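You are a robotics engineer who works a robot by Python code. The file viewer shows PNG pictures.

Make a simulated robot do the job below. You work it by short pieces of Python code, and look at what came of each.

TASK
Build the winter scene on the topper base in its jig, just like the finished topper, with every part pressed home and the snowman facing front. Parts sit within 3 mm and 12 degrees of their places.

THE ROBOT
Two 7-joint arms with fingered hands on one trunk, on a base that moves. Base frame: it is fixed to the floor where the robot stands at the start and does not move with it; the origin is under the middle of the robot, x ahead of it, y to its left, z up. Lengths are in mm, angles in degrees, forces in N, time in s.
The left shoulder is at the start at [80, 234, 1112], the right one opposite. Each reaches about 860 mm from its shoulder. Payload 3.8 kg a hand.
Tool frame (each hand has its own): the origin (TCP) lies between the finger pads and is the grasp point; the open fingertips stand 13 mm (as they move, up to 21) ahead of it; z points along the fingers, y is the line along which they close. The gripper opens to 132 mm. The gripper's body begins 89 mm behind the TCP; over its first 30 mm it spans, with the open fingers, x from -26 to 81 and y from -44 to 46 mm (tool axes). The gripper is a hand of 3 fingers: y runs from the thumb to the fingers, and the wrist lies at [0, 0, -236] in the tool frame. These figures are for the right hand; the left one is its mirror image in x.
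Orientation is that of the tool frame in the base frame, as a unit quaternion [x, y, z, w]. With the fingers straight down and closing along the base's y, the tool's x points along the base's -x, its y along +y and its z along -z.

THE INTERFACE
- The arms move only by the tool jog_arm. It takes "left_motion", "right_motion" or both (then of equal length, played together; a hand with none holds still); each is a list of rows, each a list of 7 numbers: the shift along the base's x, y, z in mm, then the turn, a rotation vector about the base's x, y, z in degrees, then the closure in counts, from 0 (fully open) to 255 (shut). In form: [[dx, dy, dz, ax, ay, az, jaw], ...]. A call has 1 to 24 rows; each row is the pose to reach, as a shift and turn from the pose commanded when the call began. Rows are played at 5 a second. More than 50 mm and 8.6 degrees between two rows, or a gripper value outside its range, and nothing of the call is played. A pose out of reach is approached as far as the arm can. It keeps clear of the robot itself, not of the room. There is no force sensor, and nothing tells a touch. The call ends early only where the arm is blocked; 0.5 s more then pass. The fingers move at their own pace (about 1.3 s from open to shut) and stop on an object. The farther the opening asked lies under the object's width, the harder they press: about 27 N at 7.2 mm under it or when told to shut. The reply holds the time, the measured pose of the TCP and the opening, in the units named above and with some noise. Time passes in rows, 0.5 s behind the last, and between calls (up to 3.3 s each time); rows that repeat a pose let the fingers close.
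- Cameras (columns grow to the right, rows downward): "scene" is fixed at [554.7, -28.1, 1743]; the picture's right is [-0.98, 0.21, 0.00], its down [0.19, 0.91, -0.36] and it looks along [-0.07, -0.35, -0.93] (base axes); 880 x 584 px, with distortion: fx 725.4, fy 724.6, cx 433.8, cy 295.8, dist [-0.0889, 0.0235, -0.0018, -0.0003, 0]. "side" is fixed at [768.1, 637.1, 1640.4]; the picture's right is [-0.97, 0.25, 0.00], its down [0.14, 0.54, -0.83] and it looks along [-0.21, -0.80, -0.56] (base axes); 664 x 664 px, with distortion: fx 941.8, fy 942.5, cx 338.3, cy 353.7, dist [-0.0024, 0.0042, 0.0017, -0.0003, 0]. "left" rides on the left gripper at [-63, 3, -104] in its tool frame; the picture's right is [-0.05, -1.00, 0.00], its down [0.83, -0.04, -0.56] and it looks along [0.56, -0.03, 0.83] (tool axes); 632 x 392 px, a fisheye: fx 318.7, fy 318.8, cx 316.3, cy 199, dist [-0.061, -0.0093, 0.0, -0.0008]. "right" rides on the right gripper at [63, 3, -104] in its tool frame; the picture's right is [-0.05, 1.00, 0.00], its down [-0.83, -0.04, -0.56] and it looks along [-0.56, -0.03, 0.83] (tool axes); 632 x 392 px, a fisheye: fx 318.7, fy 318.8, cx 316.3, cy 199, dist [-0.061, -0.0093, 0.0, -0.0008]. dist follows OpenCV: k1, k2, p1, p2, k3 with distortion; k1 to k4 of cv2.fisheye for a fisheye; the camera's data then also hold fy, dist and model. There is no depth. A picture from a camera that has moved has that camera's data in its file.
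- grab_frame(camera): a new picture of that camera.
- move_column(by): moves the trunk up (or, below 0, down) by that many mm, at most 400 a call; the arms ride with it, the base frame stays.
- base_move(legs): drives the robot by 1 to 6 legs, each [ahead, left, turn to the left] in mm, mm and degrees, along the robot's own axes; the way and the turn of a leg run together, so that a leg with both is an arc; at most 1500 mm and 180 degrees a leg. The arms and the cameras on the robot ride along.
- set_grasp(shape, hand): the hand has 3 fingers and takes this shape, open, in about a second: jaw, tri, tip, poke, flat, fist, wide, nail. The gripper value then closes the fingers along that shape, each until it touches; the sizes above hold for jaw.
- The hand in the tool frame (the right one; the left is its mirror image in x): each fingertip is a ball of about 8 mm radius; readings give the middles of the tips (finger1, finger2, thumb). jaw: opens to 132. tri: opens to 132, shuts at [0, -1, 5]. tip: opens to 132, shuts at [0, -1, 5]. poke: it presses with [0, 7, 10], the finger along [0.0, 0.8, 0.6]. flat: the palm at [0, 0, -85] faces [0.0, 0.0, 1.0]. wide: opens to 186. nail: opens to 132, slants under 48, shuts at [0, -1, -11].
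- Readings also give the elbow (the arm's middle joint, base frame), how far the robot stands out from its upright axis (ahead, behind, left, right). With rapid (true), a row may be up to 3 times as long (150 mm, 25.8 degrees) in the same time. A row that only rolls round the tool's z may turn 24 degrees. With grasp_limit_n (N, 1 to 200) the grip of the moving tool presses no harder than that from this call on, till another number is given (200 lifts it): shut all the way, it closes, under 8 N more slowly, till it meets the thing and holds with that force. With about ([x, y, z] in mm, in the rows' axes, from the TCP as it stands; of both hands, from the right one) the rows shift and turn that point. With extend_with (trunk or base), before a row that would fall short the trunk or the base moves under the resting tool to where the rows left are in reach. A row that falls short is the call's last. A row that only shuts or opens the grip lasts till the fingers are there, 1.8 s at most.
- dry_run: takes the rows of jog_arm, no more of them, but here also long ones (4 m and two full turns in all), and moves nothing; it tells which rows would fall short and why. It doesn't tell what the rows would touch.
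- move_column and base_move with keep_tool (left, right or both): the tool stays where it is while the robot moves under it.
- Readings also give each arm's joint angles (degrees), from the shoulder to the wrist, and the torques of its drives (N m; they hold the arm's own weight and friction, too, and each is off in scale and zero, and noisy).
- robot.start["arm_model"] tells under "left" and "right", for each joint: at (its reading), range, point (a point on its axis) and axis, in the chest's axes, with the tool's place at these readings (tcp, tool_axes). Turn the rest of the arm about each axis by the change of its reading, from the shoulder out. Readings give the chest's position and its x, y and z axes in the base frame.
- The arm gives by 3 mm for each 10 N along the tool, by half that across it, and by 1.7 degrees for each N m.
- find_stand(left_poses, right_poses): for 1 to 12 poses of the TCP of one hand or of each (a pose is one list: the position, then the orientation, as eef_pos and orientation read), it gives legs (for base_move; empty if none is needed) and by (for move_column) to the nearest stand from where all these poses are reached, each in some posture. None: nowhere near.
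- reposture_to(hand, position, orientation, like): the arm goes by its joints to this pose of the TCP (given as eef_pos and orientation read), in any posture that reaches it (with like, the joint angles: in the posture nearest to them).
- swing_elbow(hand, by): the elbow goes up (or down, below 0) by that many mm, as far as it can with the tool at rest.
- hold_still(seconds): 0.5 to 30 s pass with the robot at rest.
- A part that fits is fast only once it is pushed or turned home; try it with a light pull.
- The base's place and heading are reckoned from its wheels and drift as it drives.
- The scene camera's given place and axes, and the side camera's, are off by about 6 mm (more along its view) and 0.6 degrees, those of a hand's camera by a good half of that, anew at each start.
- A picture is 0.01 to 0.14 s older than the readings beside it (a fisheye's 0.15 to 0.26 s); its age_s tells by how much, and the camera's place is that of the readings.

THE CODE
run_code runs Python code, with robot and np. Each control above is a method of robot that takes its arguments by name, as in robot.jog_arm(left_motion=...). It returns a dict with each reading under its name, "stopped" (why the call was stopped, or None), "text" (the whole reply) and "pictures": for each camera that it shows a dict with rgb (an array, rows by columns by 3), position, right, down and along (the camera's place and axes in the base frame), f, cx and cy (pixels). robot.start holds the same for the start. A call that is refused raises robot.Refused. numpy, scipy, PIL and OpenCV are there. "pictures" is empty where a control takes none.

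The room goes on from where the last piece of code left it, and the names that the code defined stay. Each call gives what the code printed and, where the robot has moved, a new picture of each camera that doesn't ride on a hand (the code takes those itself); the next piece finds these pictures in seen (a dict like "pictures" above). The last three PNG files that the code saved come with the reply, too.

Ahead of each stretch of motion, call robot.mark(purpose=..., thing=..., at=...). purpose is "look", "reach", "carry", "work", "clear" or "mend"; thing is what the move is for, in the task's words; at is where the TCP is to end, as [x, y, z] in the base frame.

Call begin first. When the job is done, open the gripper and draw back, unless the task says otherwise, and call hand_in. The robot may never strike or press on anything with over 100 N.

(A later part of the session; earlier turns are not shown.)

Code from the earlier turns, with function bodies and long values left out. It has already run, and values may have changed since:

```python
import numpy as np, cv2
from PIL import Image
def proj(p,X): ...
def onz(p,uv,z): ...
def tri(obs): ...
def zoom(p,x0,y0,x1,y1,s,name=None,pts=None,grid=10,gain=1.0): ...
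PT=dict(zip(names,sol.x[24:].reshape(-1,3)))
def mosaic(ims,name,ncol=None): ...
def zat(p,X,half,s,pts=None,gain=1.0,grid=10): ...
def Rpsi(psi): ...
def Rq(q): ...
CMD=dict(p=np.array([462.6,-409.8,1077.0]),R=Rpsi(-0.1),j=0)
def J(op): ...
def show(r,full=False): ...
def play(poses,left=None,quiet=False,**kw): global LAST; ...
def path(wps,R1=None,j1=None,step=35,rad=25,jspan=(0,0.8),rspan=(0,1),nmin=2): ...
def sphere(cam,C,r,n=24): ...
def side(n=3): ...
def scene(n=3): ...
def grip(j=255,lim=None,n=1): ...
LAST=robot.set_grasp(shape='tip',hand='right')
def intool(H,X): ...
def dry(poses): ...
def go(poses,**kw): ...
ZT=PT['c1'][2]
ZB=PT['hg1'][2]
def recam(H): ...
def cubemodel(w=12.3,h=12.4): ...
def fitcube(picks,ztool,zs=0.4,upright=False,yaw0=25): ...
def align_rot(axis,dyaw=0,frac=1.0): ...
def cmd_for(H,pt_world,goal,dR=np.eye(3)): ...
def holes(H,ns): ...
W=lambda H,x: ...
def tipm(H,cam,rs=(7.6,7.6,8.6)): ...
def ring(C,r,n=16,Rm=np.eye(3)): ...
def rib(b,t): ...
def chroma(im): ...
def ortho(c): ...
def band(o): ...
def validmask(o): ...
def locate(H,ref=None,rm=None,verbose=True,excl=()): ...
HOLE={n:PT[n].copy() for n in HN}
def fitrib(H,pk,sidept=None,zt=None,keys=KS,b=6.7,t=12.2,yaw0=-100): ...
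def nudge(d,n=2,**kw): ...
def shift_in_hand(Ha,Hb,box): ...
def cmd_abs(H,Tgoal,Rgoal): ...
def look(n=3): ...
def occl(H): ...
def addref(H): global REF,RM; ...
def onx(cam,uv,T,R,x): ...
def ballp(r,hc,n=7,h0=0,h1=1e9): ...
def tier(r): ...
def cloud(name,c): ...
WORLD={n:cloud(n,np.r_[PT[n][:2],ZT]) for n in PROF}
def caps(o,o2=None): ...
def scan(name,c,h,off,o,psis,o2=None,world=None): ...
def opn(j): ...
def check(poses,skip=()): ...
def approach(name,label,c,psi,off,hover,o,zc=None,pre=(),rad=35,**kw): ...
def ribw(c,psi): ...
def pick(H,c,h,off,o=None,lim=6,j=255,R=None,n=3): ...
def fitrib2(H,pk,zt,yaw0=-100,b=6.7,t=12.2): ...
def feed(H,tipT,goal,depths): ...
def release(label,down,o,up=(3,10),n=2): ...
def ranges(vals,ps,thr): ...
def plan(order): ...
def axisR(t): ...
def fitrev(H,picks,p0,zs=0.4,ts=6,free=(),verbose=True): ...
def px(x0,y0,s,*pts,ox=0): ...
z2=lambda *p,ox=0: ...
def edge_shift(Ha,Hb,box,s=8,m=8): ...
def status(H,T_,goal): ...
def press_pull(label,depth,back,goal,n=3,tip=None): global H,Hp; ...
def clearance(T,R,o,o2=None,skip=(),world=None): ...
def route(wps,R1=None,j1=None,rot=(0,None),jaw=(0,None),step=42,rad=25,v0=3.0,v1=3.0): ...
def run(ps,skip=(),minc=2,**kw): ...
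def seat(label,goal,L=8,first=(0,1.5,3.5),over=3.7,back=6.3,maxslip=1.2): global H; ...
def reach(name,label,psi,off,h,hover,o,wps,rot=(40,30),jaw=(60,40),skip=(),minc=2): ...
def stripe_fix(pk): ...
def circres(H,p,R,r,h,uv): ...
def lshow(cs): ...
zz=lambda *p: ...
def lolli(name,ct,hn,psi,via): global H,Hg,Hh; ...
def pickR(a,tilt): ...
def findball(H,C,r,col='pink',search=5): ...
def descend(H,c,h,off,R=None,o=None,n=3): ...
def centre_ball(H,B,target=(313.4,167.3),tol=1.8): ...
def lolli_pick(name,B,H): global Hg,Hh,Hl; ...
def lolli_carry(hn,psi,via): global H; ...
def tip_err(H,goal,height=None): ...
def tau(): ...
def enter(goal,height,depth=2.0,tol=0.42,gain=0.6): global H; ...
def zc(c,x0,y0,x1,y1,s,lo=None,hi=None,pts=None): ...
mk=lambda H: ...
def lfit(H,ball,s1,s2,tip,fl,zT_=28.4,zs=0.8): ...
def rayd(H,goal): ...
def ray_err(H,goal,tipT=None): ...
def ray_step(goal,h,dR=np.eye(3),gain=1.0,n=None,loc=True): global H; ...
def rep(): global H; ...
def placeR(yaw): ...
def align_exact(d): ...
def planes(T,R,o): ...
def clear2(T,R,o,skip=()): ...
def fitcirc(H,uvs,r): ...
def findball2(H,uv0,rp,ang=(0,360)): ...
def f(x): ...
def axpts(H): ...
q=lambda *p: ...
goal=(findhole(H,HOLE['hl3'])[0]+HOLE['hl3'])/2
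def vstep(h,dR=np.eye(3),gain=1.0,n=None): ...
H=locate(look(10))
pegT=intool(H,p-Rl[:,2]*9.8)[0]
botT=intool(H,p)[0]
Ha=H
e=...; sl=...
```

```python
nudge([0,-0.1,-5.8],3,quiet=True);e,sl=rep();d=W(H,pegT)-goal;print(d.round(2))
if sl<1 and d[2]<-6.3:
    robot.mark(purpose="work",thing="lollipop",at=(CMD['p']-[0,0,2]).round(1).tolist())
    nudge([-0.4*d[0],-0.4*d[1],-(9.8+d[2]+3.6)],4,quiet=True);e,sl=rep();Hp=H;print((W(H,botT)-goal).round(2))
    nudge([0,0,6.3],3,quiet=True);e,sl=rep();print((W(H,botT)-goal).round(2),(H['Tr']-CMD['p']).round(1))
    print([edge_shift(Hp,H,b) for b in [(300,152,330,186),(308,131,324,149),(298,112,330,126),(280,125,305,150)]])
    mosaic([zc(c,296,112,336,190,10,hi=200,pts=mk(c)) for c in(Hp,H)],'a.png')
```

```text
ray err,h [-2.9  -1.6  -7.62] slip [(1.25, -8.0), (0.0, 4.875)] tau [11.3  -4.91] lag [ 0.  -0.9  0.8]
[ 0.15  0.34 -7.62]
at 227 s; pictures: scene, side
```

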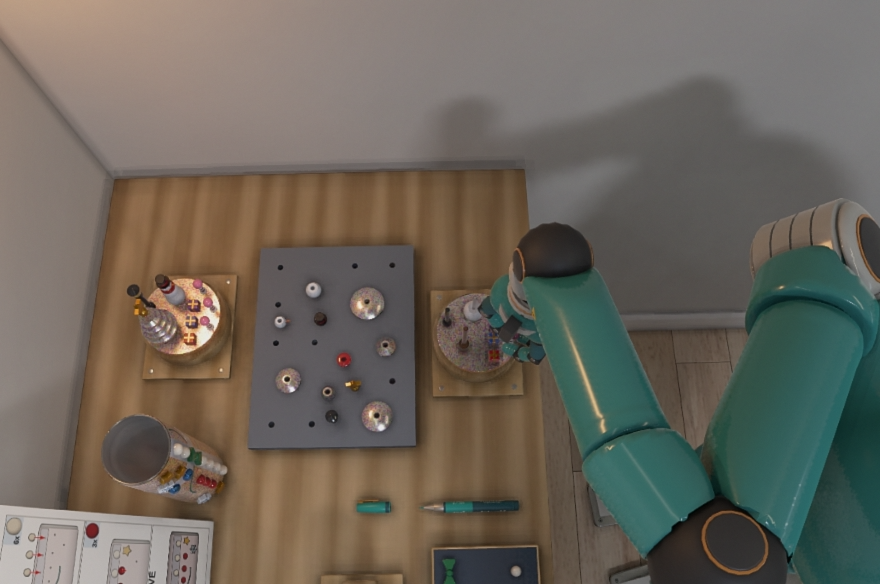

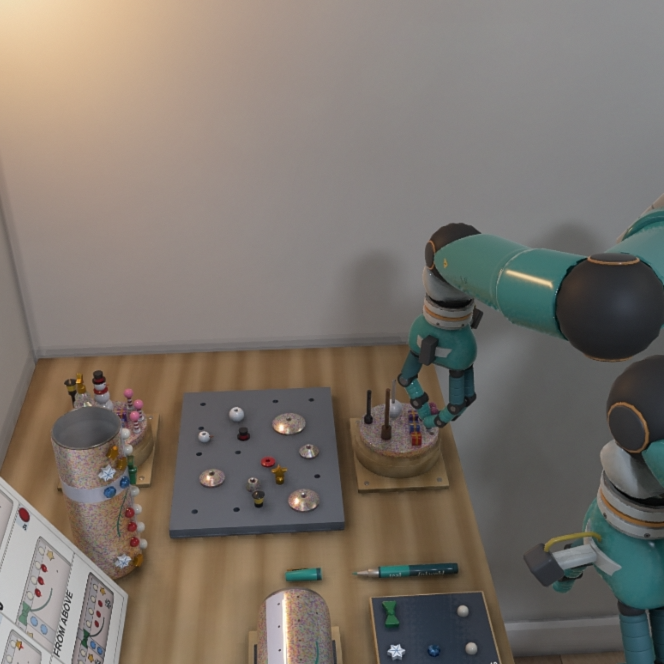

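```python
H=locate(look(10));show(LAST)
mosaic([zc(Ha,296,112,340,196,10,hi=200),zc(H,296,112,340,196,10,hi=200),zc(H,296,112,340,196,10,hi=200,pts=mk(H))],'a.png')
S=side(6);Image.fromarray(zat(S,goal+[0,0,15],25,14,gain=1.3,pts=np.array([goal,goal+[0,0,25.3]]))).save('b.png')
```

```text
locate [-0.03  0.46 -1.05 -0.09  0.13  1.09] px 10367 ncc 0.81
t 227.3 stop None pos [405.9, -267.2, 883.6] err [-0.  -0.6  1.9] rot [0.08 0.27 0.36] open 3.8
   tips [[11.4, 8.1, 4.3], [-11.5, 4.3, 3.5], [0.4, -8.5, 3.4]] elbow [356.9, 21.1, 1208.6] q [147.6, -17.7, 131.9, 143.1, 91.5, 71.6, -41.6] tau [11.3, 3.71, -4.91, 0.83, 0.18, -0.1, -0.07]
at 227 s; pictures: a.png, b.png
```

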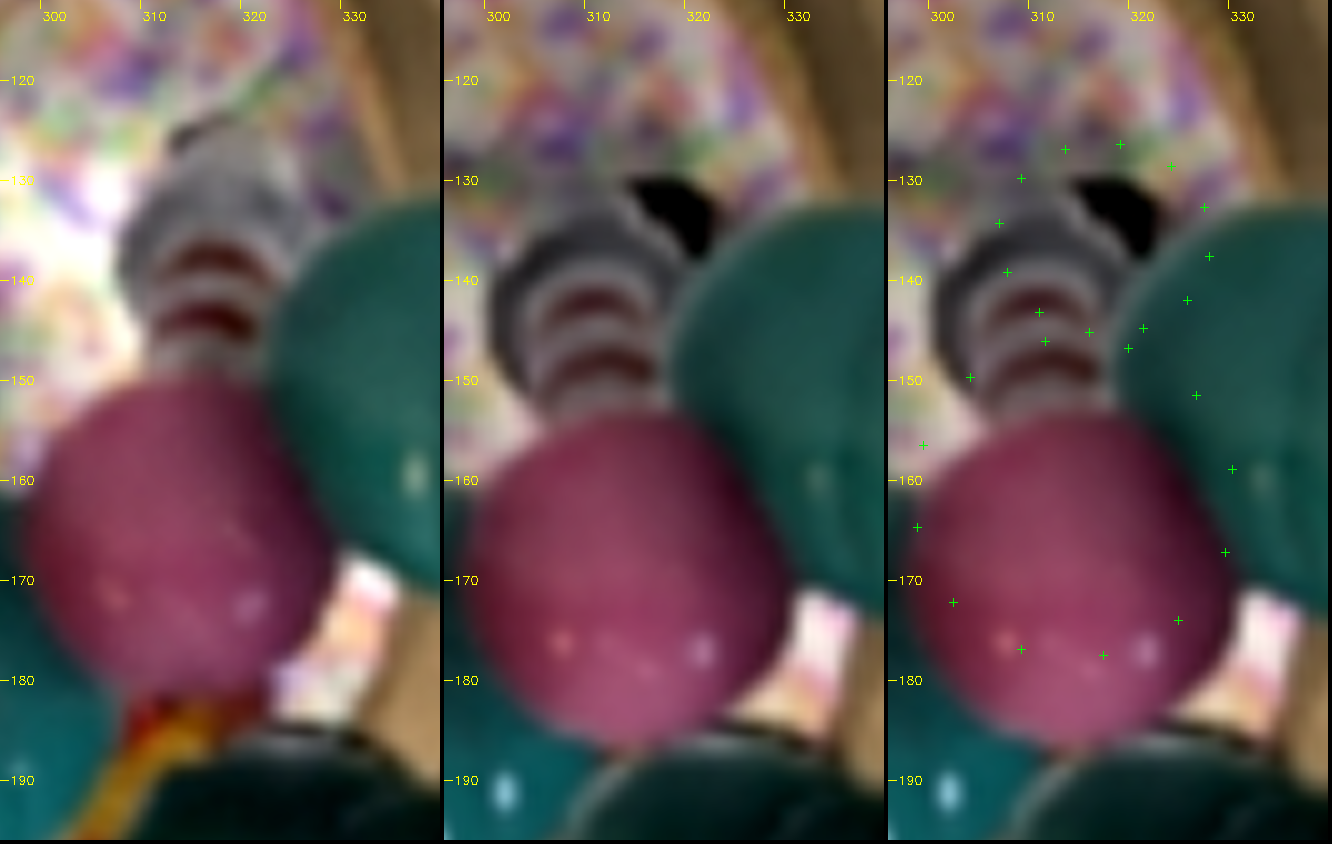

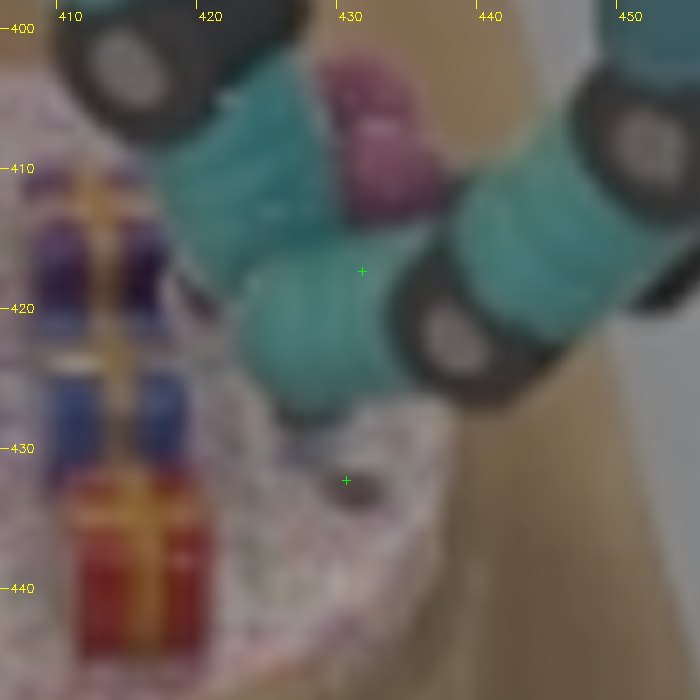

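```python
Hc=H
tipw=onz(H,np.array([310.3,135.0]),ZB)[0];print(intool(H,tipw),tipw-goal)
robot.mark(purpose="mend",thing="lollipop",at=(CMD['p']-[0,0,9]).round(1).tolist())
nudge([0,0,6.0],4,quiet=True);H=locate(look(10));print([edge_shift(Hc,H,b) for b in [(302,137,318,154),(298,152,332,188)]],(H['T']-Hc['T']).round(2));show(LAST)
mosaic([zc(H,294,112,336,192,12,hi=200),zc(Hc,294,112,336,192,12,hi=200)],'a.png')
```

```text
[[ 6.98274052 -1.238654   34.28279826]] [ 2.11562994 -2.80730535 -0.00369924]
locate [ 0.18 -0.51 -0.38 -0.05  0.03  1.07] px 10852 ncc 0.82
[(8.0, -3.0, 0.21), (-5.125, 2.375, 0.7)] [-0.3  -0.04  4.47]
t 228.5 stop None pos [404.7, -266.4, 886.6] err [-1.2  0.2 -1.1] rot [0.08 0.27 0.25] open 1.2
   tips [[12.6, 7.2, 4.6], [-11.5, 4.3, 3.5], [0.1, -7.2, 2.5]] elbow [357.1, 19.1, 1212.7] q [148.3, -17.7, 131.2, 143.2, 90.3, 72.0, -41.2] tau [11.68, 3.71, -4.71, 0.63, 0.16, -0.03, -0.09]
at 229 s; pictures: scene, side, a.png
```

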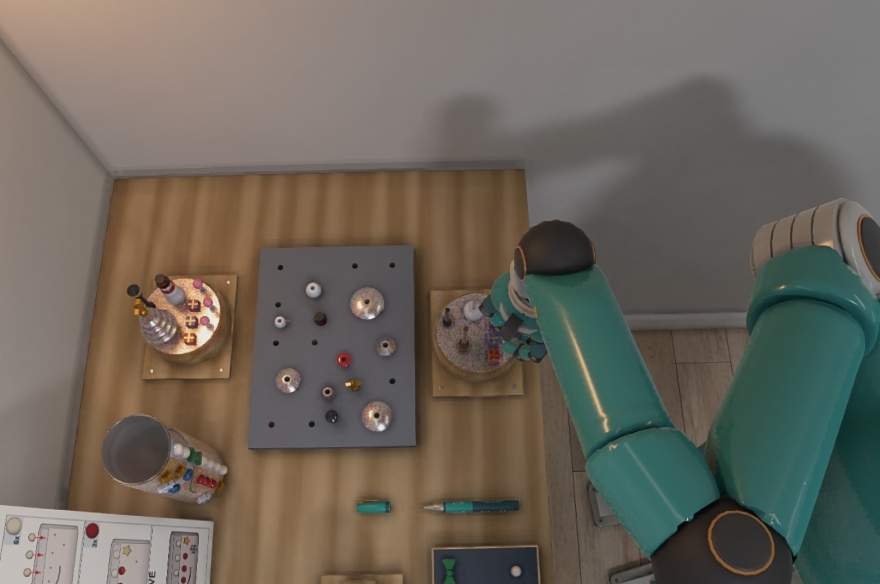

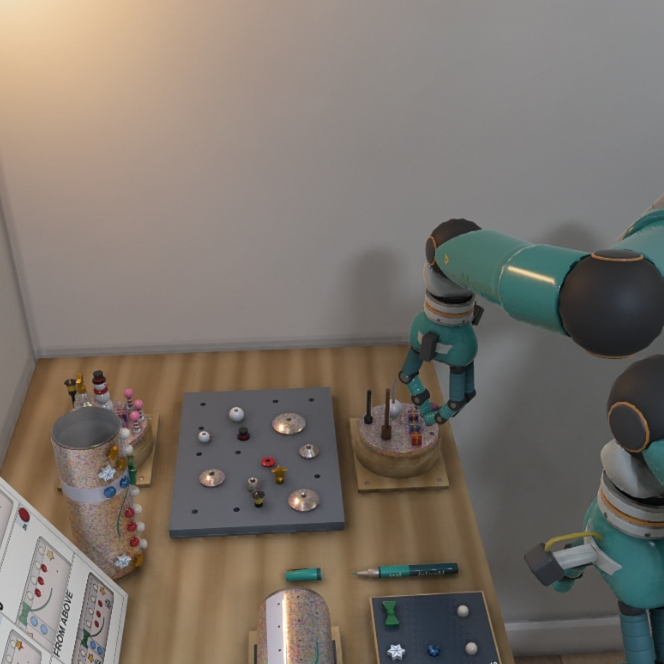

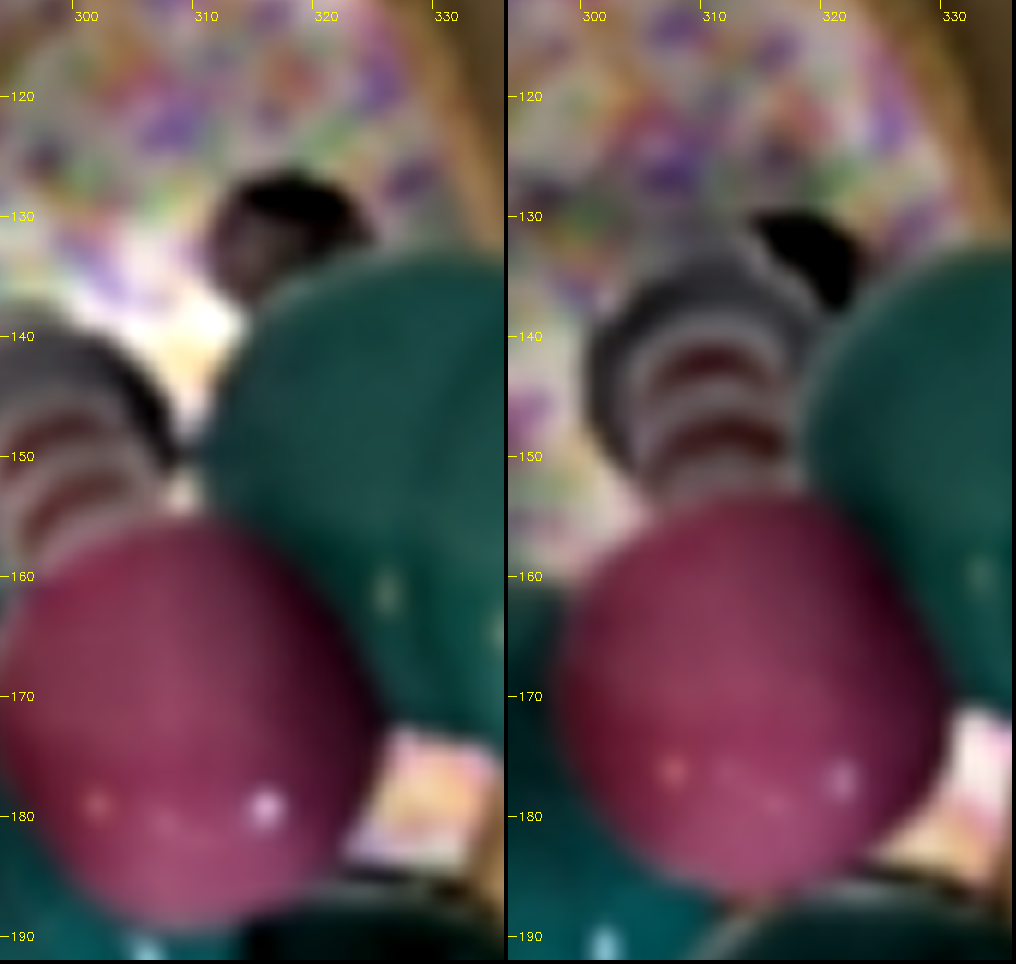

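```python
Image.fromarray(zc(H,255,100,365,225,8,hi=210)).save('a.png')
S=side(8);D=scene()
mosaic([zat(S,goal+[0,0,20],28,12,gain=1.4,pts=np.array([goal])),zat(D,goal+[0,0,20],25,12,gain=1.4,pts=np.array([goal]))],'b.png')
```

```text
at 229 s; pictures: a.png, b.png
```

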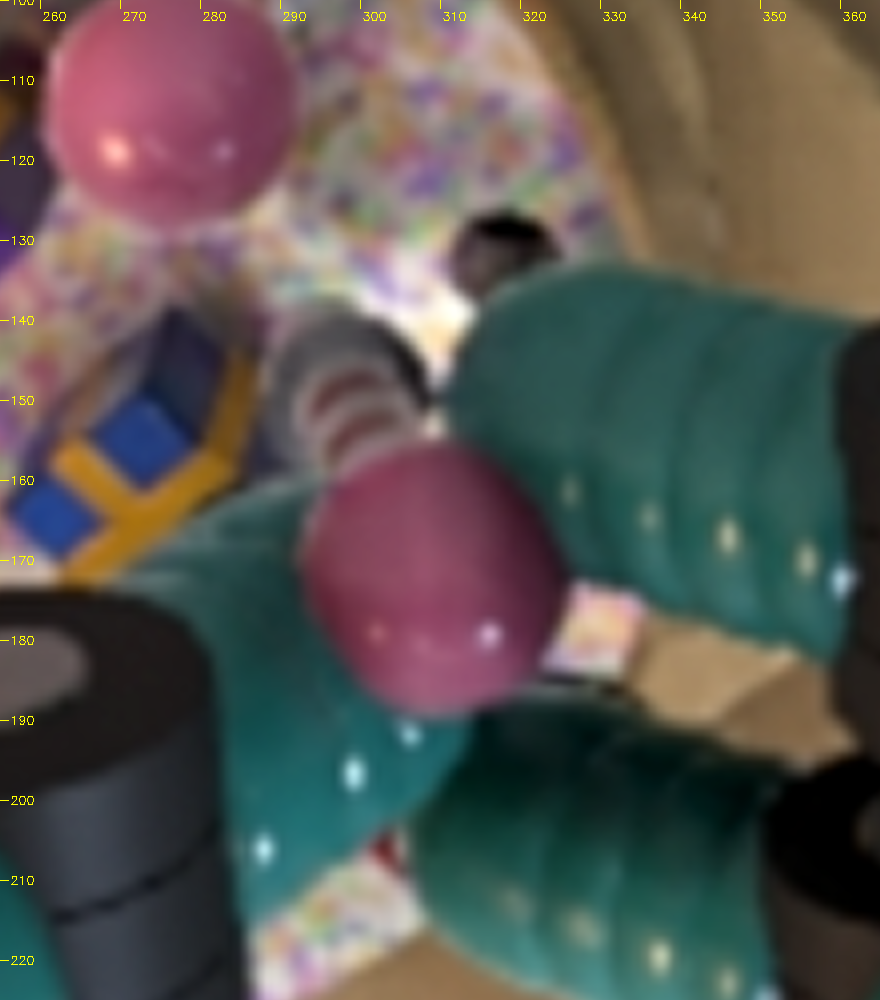

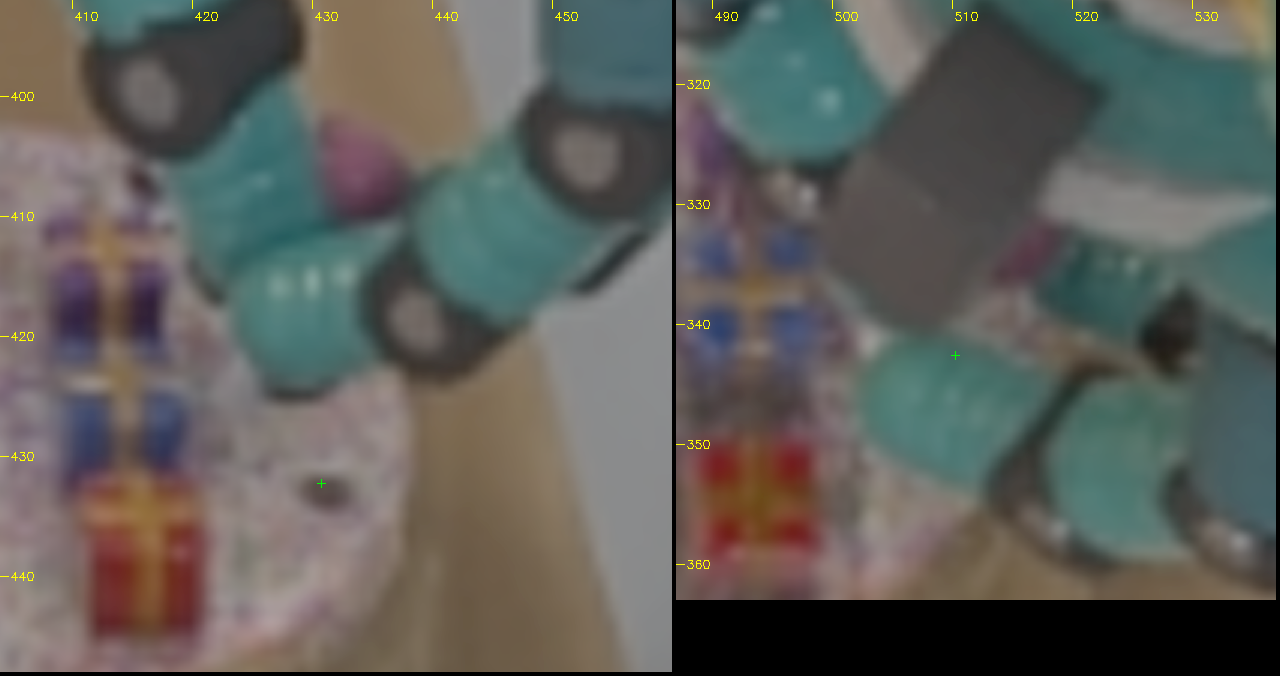

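```python
q=lambda *p:px(255,100,8,*p)
p0=W(H,np.array([4,-5,22.]))
pk=[[-6.47,25.3,q((300,570),(318,505),(360,462),(420,442),(568,575),(555,640),(510,695),(450,714),(400,705))],[2.6,4.55,q((335,385))],[2.6,10.55,q((355,425))],[5,0.7,q((270,385),(285,340),(400,335),(425,385))]]
p,Rl=fitrev(H,pk,p0,zs=4,ts=25)
ballT3=intool(H,p+Rl[:,2]*25.3)[0];pegT=intool(H,p-Rl[:,2]*9.8)[0];print(ballT3,pegT,W(H,pegT)-goal,proj(H,W(H,pegT)))
Image.fromarray(zc(H,255,100,365,225,8,hi=210,pts=proj(H,np.vstack([sphere(H,p+Rl[:,2]*25.3,6.47,16),ring(p+Rl[:,2]*.7,5,12,Rl),ring(p-Rl[:,2]*9.8,3,12,Rl)])))).save('a.png')
R1=align_exact(-Rl[:,2])@CMD['R'];hole=np.array([560.8,-260.5,ZT]);T1=hole+[0,0,12]-R1@pegT
ps=route([CMD['p']+[0,0,22],CMD['p']+[45,55,26],np.array([530,-215,905.]),T1+[0,0,22],T1],R1,rot=(40,25),v0=3,step=24,rad=20)
print(len(ps),min(clear2(p_,R_,4) for p_,R_,j in ps),dry(ps))
Pw=np.vstack([v for k,v in WORLD.items()])
print([round(min(np.linalg.norm(Pw-(p_+R_@(pegT+(ballT3-pegT)*f)),axis=1).min() for f in(0,.3,1)),1) for p_,R_,j in ps],clear2(T1-[0,0,22],R1,14))
```

```text
base [ 409.25 -275.23  862.01] axis [-0.273  0.139  0.952] res 4.2 
[ 5.27403456 -0.98865084  0.69056552] [ 3.07312493 -9.2322865  34.73771618] [10.11032382 -6.24311062  4.61803258] [[294.20621005 142.94609581]]
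13 (15.0, 'trunk') every row is in reach
[np.float64(5.9), np.float64(11.9), np.float64(16.2), np.float64(20.5), np.float64(37.3), np.float64(53.3), np.float64(61.4), np.float64(72.0), np.float64(56.7), np.float64(47.2), np.float64(40.7), np.float64(34.6), np.float64(32.5)] (12.8, 'star')
at 229 s; pictures: scene, side, a.png
```

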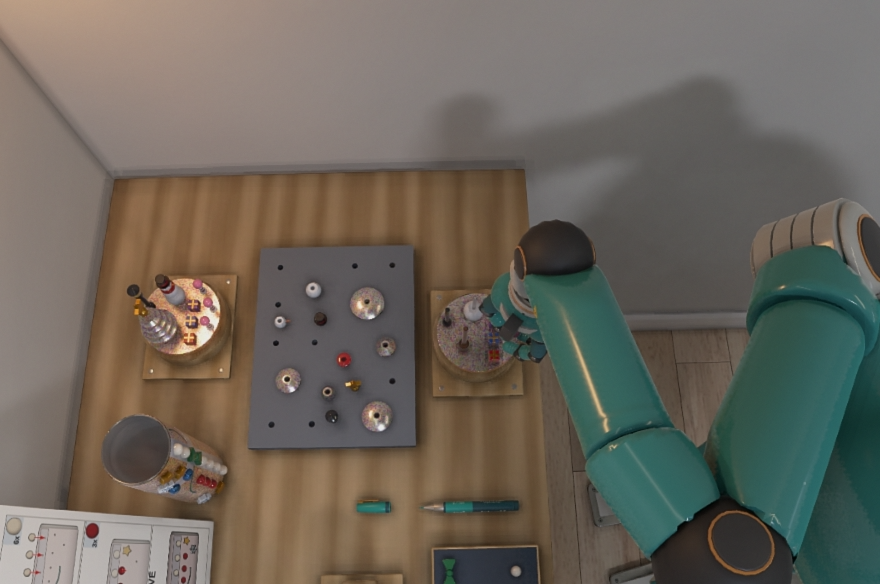

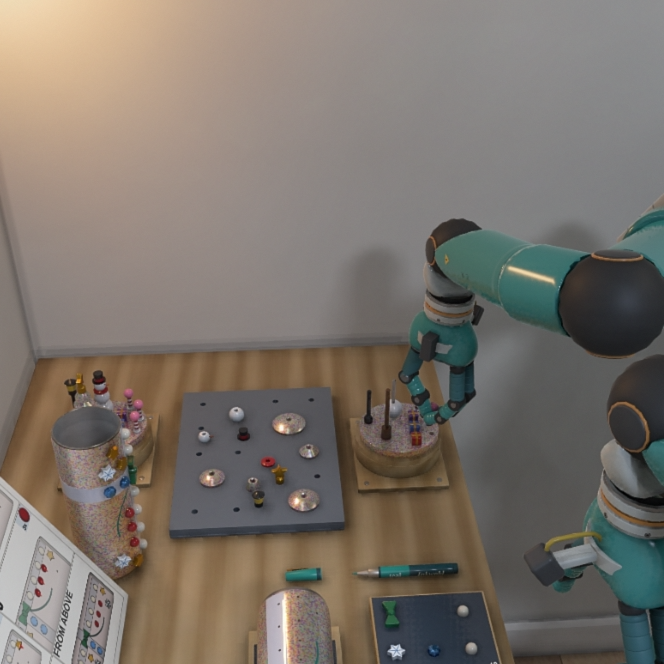

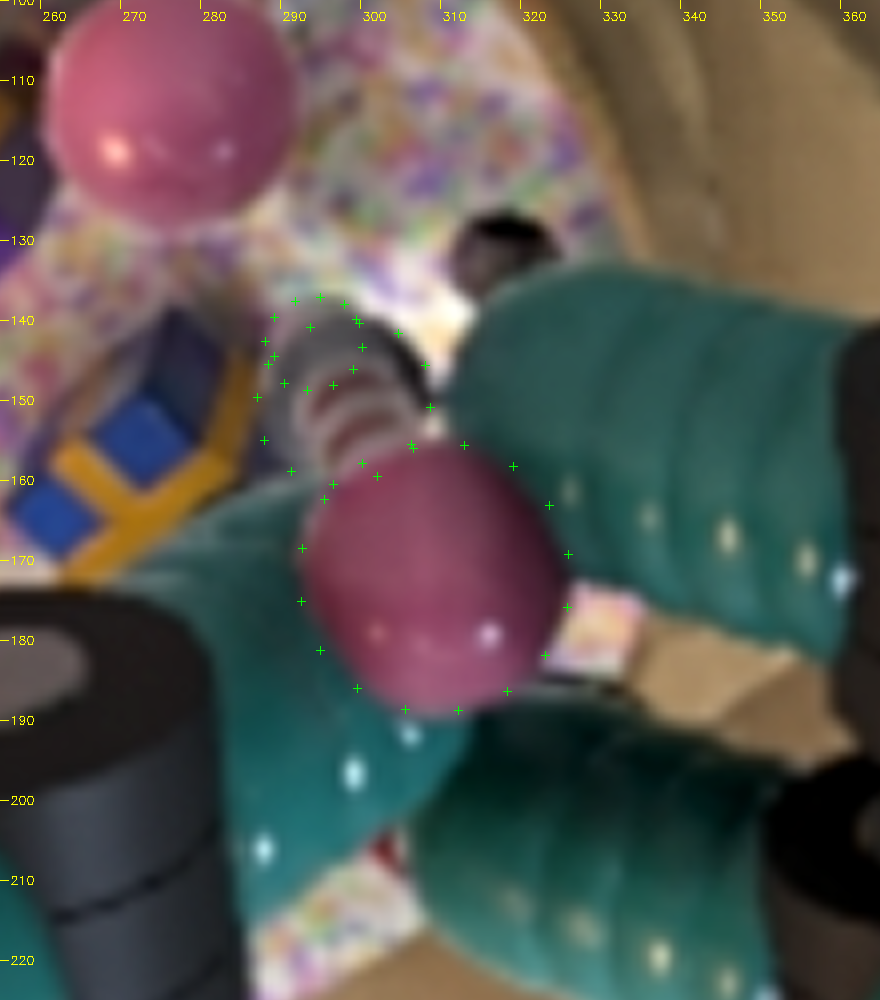

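```python
Hq=H
robot.mark(purpose="mend",thing="lollipop",at=(T1-[0,0,20]).round(1).tolist())
go(ps,grasp_limit_n=3)
H=look(8)
Image.fromarray(zc(H,255,100,365,225,8,hi=210,pts=proj(H,np.vstack([ring(hole,4,8),W(H,pegT)[None]])))).save('a.png')
S=side(8)
mosaic([zat(S,hole+[0,0,20],28,12,gain=1.4,pts=np.array([hole,W(H,pegT)]))],'b.png')
```

```text
t 231.5 stop None pos [563.3, -257.5, 863.8] err [-1.1 -1.2  1.5] rot [0.09 0.14 0.17] open 0.0
   tips [[12.0, 8.4, 5.3], [-12.2, 4.5, 3.8], [-0.6, -8.0, 4.2]] elbow [432.2, -63.1, 1171.8] q [133.5, -3.0, 127.4, 92.5, 73.6, 86.8, -6.3] tau [17.31, 2.91, -6.19, 0.75, 0.03, 0.08, -0.08]
at 231 s; pictures: scene, side, a.png, b.png
```

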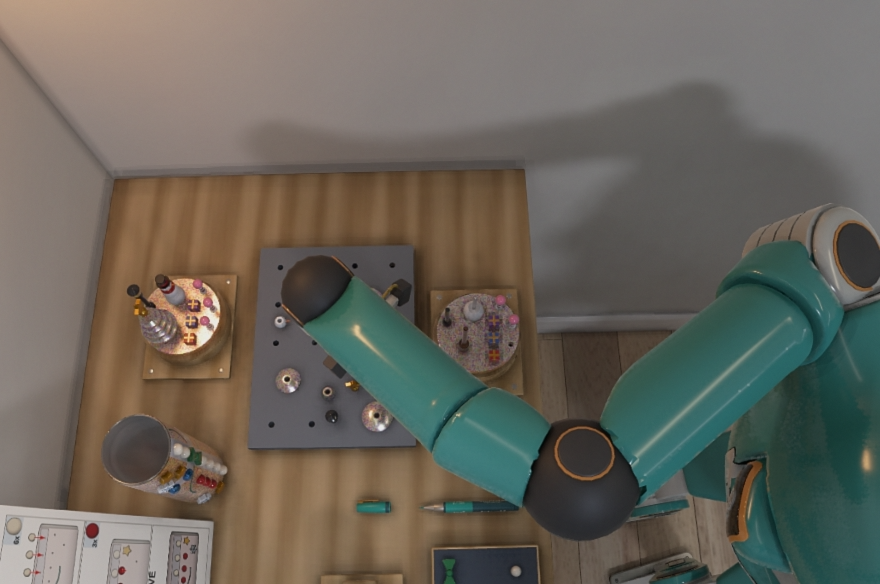

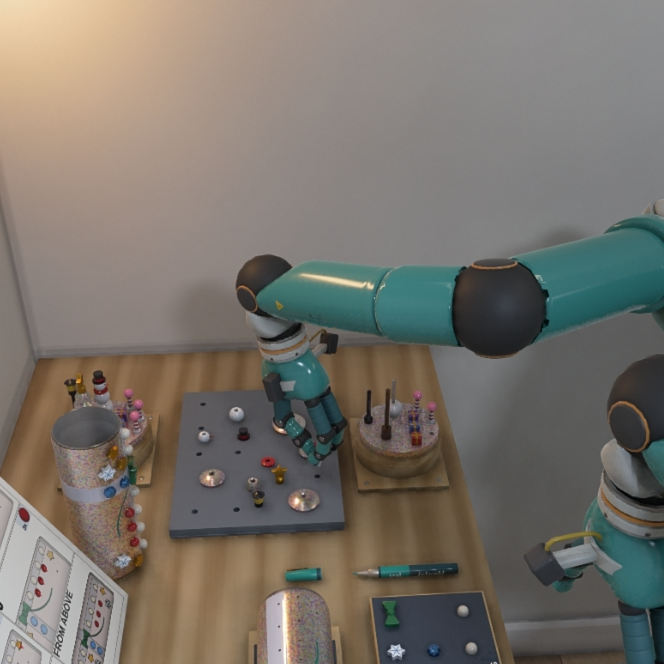

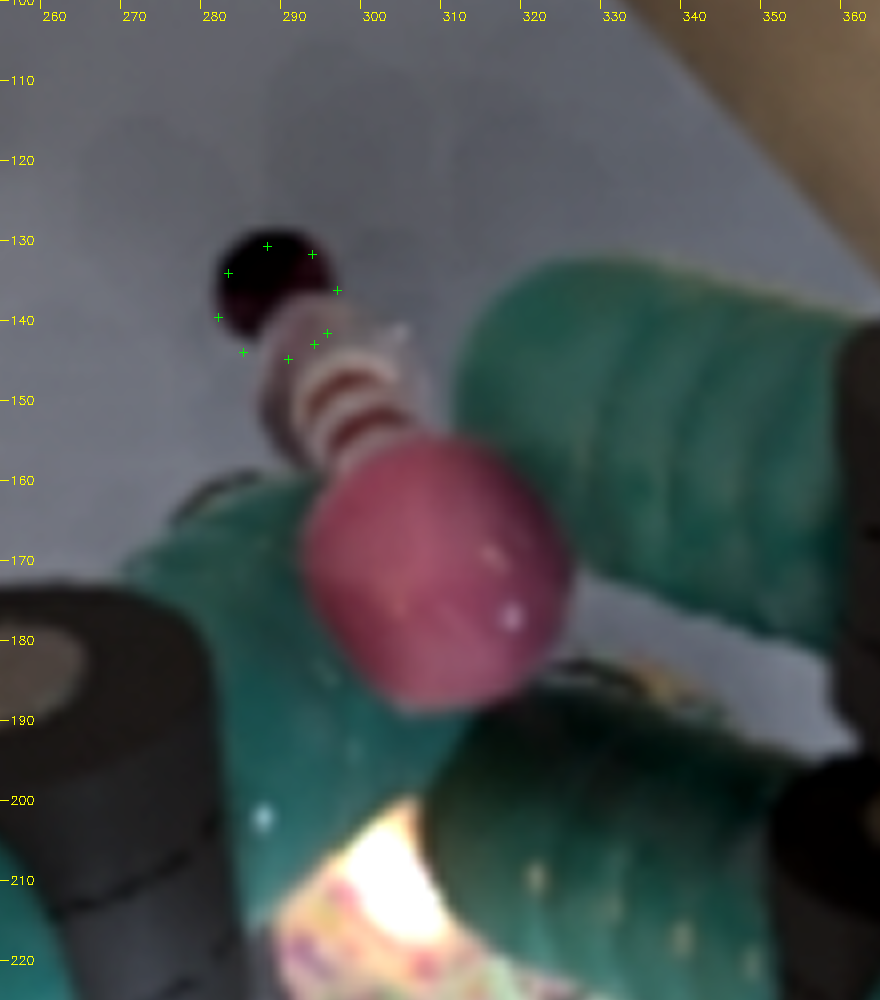

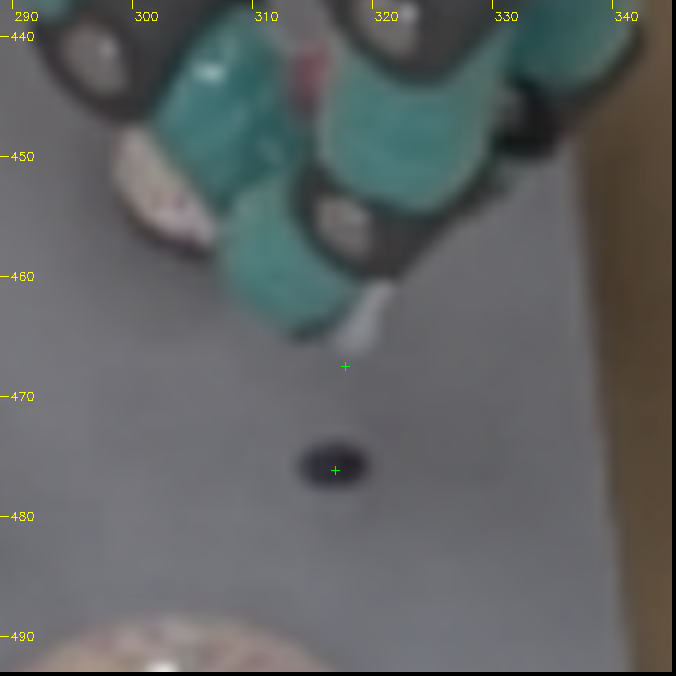

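```python
hw,r1=tri([(S,np.array([316.7,475.8])),(H,np.array([289.3,135.6]))]);tp_,r2=tri([(S,np.array([318.7,464.9])),(H,np.array([294.5,142.5]))]);print(hw,r1,tp_,r2,intool(H,tp_))
# keep the hand camera's rays exact, take only the depth from the triangulation
hw=onz(H,np.array([289.3,135.6]),hw[2])[0];tp_=onz(H,np.array([294.5,142.5]),tp_[2])[0];pegT=intool(H,tp_)[0];goal=hw;Hhov=H;BOX=[(290,144,308,160),(293,154,327,190)]
d=goal-tp_;print(d,rayd(H,goal))
play(path([CMD['p']+[d[0],d[1],d[2]*0.5],CMD['p']+d+[0,0,4.5]],step=4,rad=3,nmin=4))
H=look(8);S=side(8)
mosaic([zc(S,304,456,330,486,18),zc(H,275,120,320,165,12,hi=200)],'a.png');print([edge_shift(Hhov,H,b) for b in BOX])
```

```text
[ 560.40100635 -261.42259067  814.23463597] [array([0.4, 0. ]), array([-0.7,  0.6])] [ 558.08746336 -262.42288208  831.80098185] [array([-0.3, -0. ]), array([ 0.5, -0.5])] [[ 4.86190491 -8.48279156 31.61015366]]
[  1.53808711   1.21437251 -17.56634588] [-0.17359735 -0.30023469  1.        ]
t 232.9 stop None pos [565.2, -256.5, 851.2] err [-0.7 -1.5  2. ] rot [0.13 0.03 0.16] open 0.0
   tips [[12.2, 7.1, 4.9], [-12.2, 4.5, 3.8], [-0.6, -8.0, 4.2]] elbow [430.4, -62.4, 1149.0] q [129.0, -4.9, 124.5, 91.4, 77.8, 88.5, -6.4] tau [17.54, 3.71, -5.63, 0.17, -0.02, 0.04, -0.08]
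[(-0.25, 0.0, 0.8), (-0.75, 0.125, 0.86)]
at 233 s; pictures: scene, side, a.png
```

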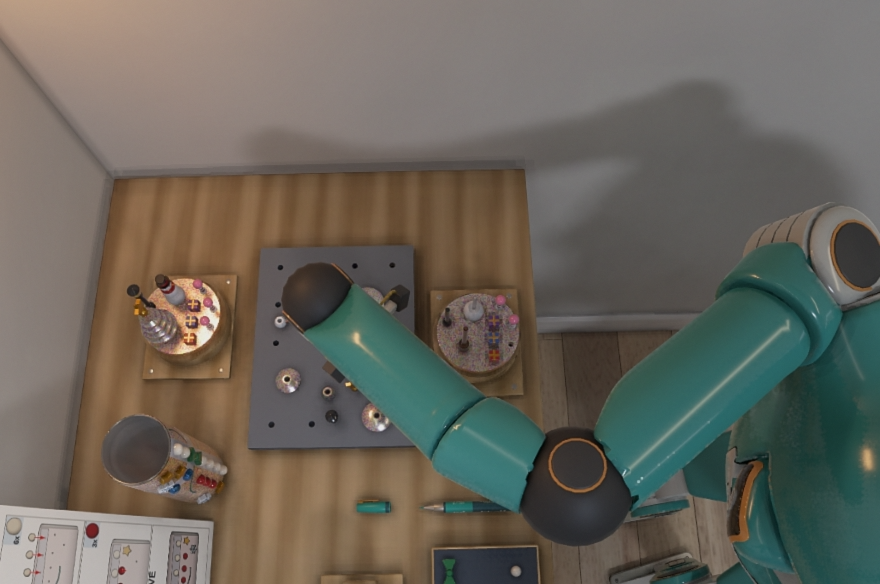

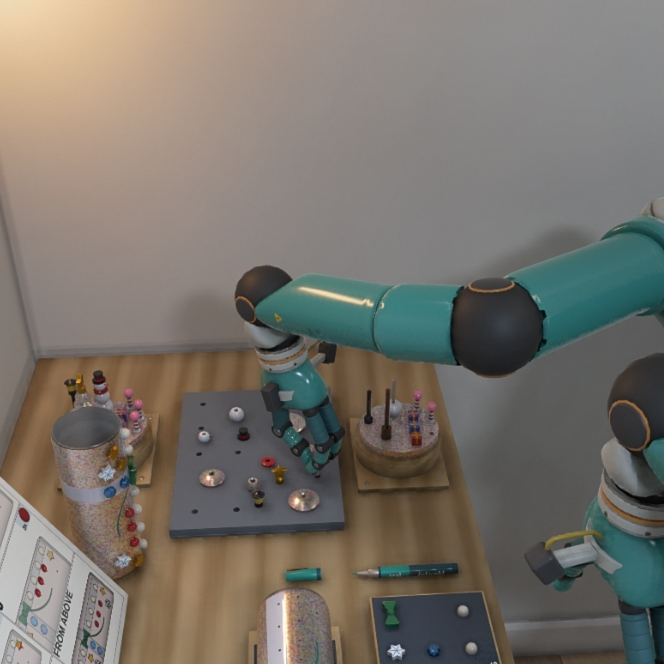

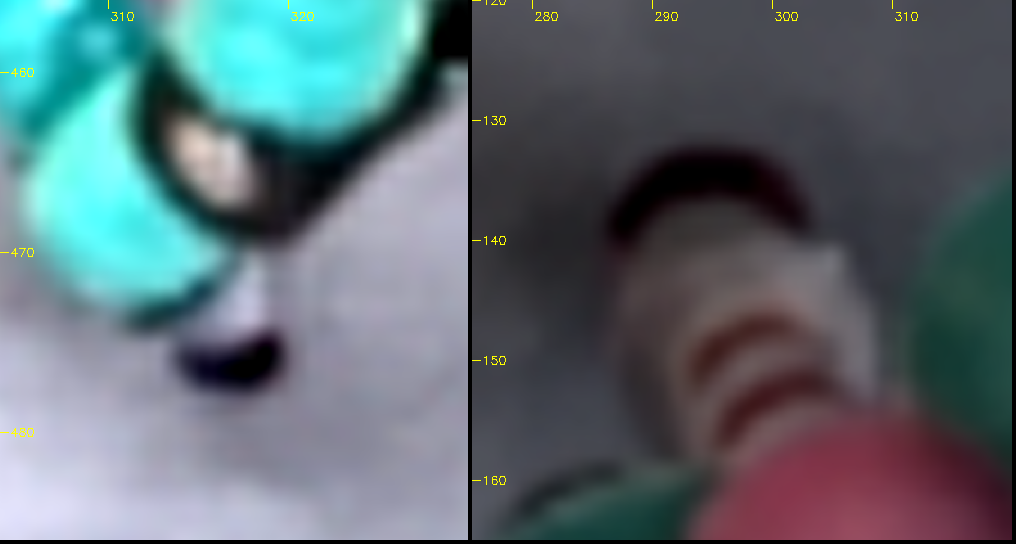

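```python
hw2,_=tri([(S,np.array([316.7,475.8])),(H,np.array([294.8,140.0]))]);tp2,_=tri([(S,np.array([316.4,473.8])),(H,np.array([294.2,142.6]))]);print(hw2-tp2)
p=CMD['p'].copy();R=CMD['R']
play([(p+[-0.3,0.25,-2],R,255),(p+[-0.3,0.3,-4],R,255),(p+[-0.3,0.3,-6],R,255)])
H=look(8);S=side(8)
mosaic([zc(S,304,456,330,486,18),zc(H,275,120,330,195,8,hi=200)],'a.png');print([edge_shift(Hhov,H,b) for b in BOX])
```

```text
[-0.45273994  0.48025171 -3.18555858]
t 233.8 stop None pos [566.2, -255.6, 844.5] err [ 0.6 -0.9  1.3] rot [0.13 0.03 0.16] open 0.0
   tips [[12.2, 7.1, 4.9], [-12.2, 4.5, 3.8], [-0.6, -8.0, 4.2]] elbow [433.8, -57.4, 1145.7] q [128.6, -5.0, 124.8, 91.5, 78.3, 87.9, -6.6] tau [17.33, 4.19, -5.81, 0.34, -0.04, 0.19, -0.05]
[(-0.25, 0.0, 0.69), (-0.875, 0.125, 0.86)]
at 234 s; pictures: scene, side, a.png
```

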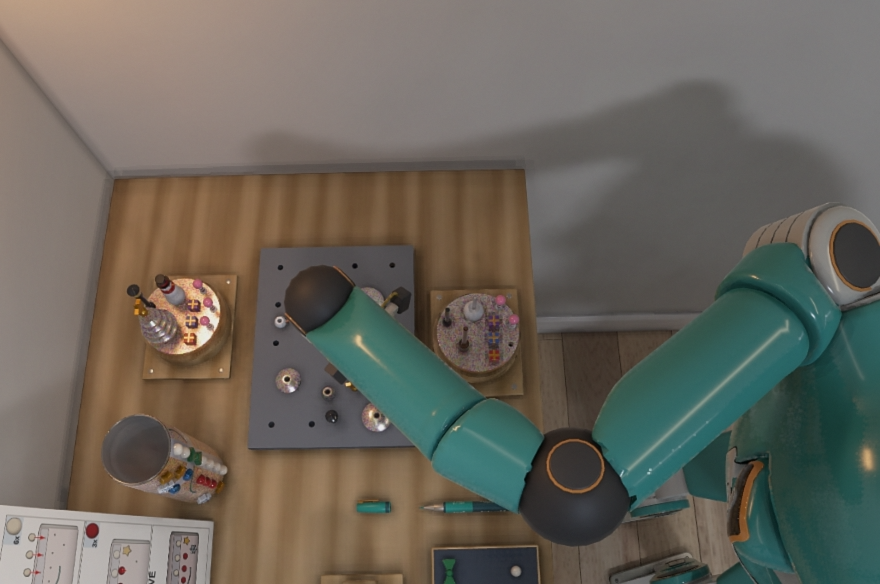

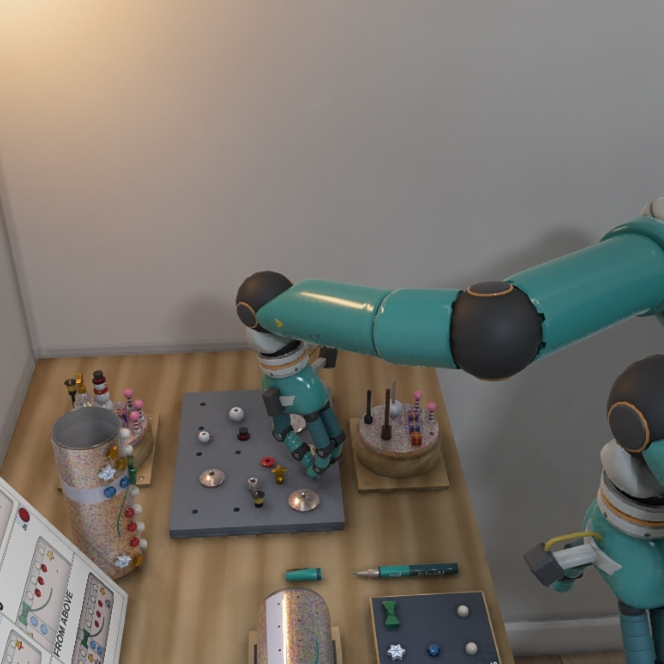

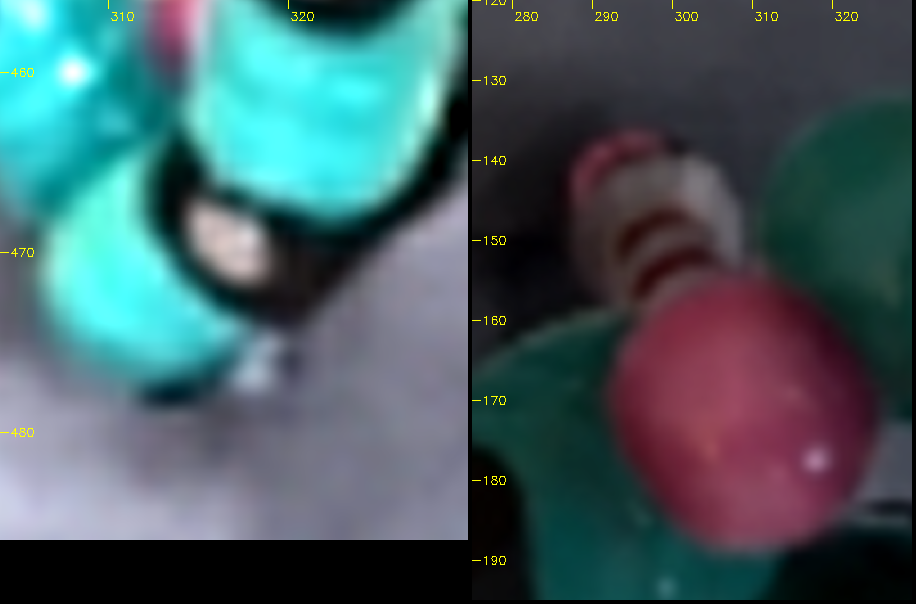

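```python
nudge([0,0,-5.3],3,quiet=True)
R=CMD['R'];play([(CMD['p'],R,J(20))],quiet=True)
Bw=np.r_[hw[:2],ZT+25.3];WORLD['lB']=cloud('lA',np.r_[hw[:2],ZT]);PT['lB']=Bw
Rn=Rpsi(50);Tn=Bw+[0,0,5.9+6]-Rn@[5.7,1.0,0]
ps=path([Tn],Rn,J(20),step=6,nmin=4)
cl=[clear2(p_,R_,opn(j)) for p_,R_,j in ps];print(cl,dry(ps))
if min(cl)[0]>1.5:
    go(ps);H=look(6)
    uv,k=findball(H,Bw,6.47);B=onz(H,uv,ZT+25.3)[0];print(uv,k,B)
    Image.fromarray(zat(H,B,45,8,pts=sphere(H,B,6.47,12),gain=1.3)).save('a.png')
```

```text
[(4.7, 'lB'), (3.8, 'lB'), (4.2, 'lB'), (4.1, 'lB')] every row is in reach
t 237.4 stop None pos [563.9, -257.8, 851.6] err [-0.5 -0.2 -0.2] rot [0.21 0.1  0.16] open 20.0
   tips [[12.0, 17.0, 4.8], [-12.2, 17.8, 5.0], [-0.3, -18.5, 4.5]] elbow [403.5, -13.6, 1150.0] q [132.7, -13.8, 124.0, 105.1, 86.2, 77.7, -22.2] tau [15.24, 4.51, -6.36, 0.42, -0.11, 0.07, -0.07]
[313.49995118 161.75115293] 0.9783914672631067 [ 562.05723785 -260.11664624  839.90379468]
at 237 s; pictures: scene, side, a.png
```

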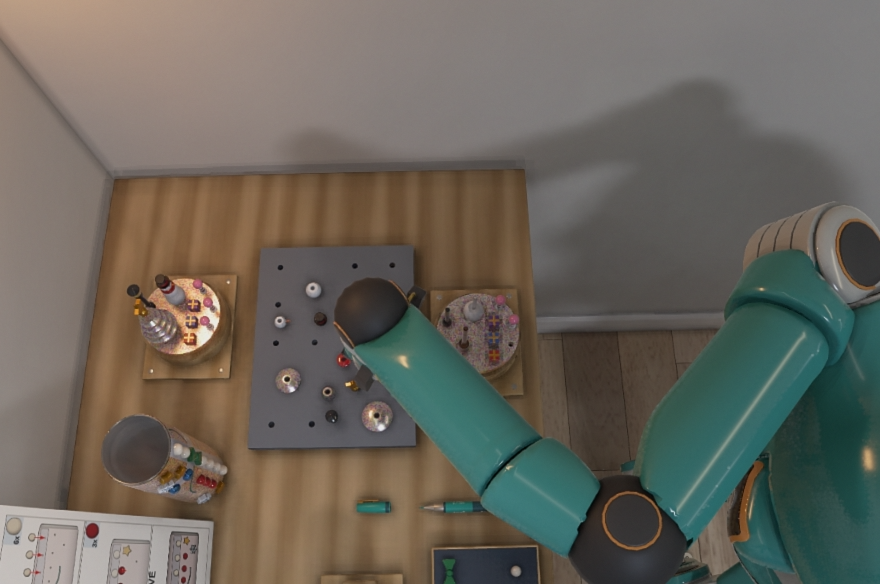

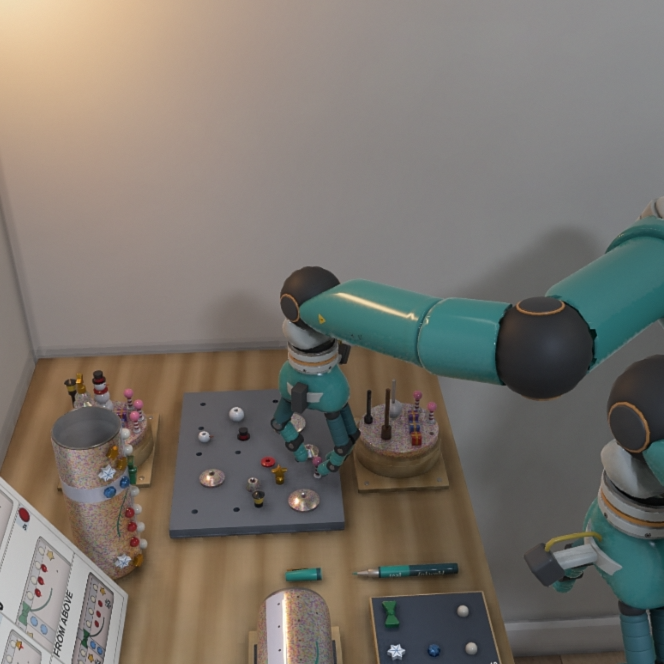

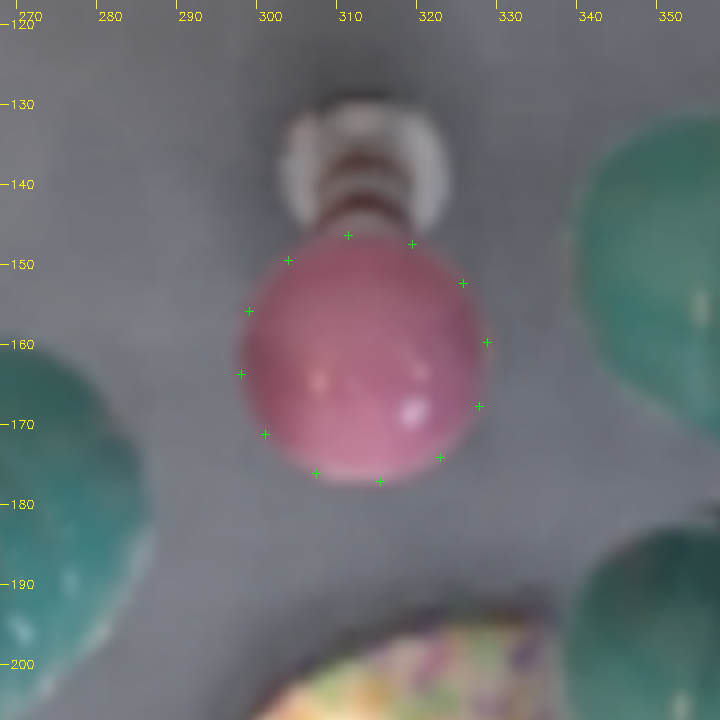

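```python
robot.mark(purpose="reach",thing="lollipop",at=(CMD['p']-[0,0,5]).round(1).tolist())
Hg=centre_ball(descend(H,B,31.8,[5.7,1.0],n=2),B,target=(313.6,166.3),tol=1.9)
uv,k=findball(Hg,W(Hg,np.array([5.7,1,6.5])),6.47);print(uv,(Hg['T']-CMD['p']).round(1))
if abs(uv[0]-313.6)<2.2 and abs(uv[1]-166.3)<2.2:
    Sg=side(8)
    grip(255,5);Hh=look();WORLD.pop('lB')
    robot.mark(purpose="carry",thing="lollipop",at=(HOLE['hl3']+[0,0,31]).round(1).tolist())
    play([(CMD['p']+[0,0,s],CMD['R'],255) for s in(1.5,4,9,16)]);Hl=look(8);Sl=side(8)
    uv,k=findball(Hl,W(Hl,np.array([5.7,1.5,5.5])),6.47);print('held',uv.round(1))
    mosaic([zoom(c_,290,115,345,190,6,gain=1.3) for c_ in(Hg,Hh,Hl)],'a.png')
    mosaic([zc(c,304,450,330,486,18) for c in(Sg,Sl)],'b.png')
```

```text
ball px [316.3 161.7] size 0.993 off [-2.21 -0.79  0.  ] h 33.1
ball px [315.1 163.9] size 0.997 off [-1.19 -0.39  0.  ] h 32.9
ball px [313.7 166.9] size 0.995 off [0.15 0.23 0.  ] h 32.8
[313.72286868 166.90400851] [-0.   0.1  1. ]
t 240.4 stop None pos [563.8, -257.5, 846.5] err [ 0.3 -0.1  0.1] rot [0.26 0.25 0.16] open 4.3
   tips [[11.6, 14.3, 4.1], [-12.5, 5.2, 4.1], [0.4, -9.1, 2.2]] elbow [401.1, -16.9, 1150.8] q [132.2, -14.0, 124.3, 105.3, 86.8, 77.4, -22.3] tau [15.46, 3.5, -6.51, 0.81, 0.04, -0.04, -0.03]
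t 241.7 stop None pos [562.5, -256.7, 864.5] err [-1.   0.7  2.1] rot [0.16 0.2  0.16] open 4.2
   tips [[11.7, 12.8, 5.5], [-12.5, 5.2, 4.1], [0.5, -9.1, 3.3]] elbow [399.5, -11.8, 1153.9] q [133.6, -14.0, 123.2, 105.8, 85.3, 78.9, -22.2] tau [14.83, 4.45, -6.27, 0.34, -0.04, -0.03, -0.09]
held [318.8 167.1]
at 242 s; pictures: scene, side, a.png, b.png
```

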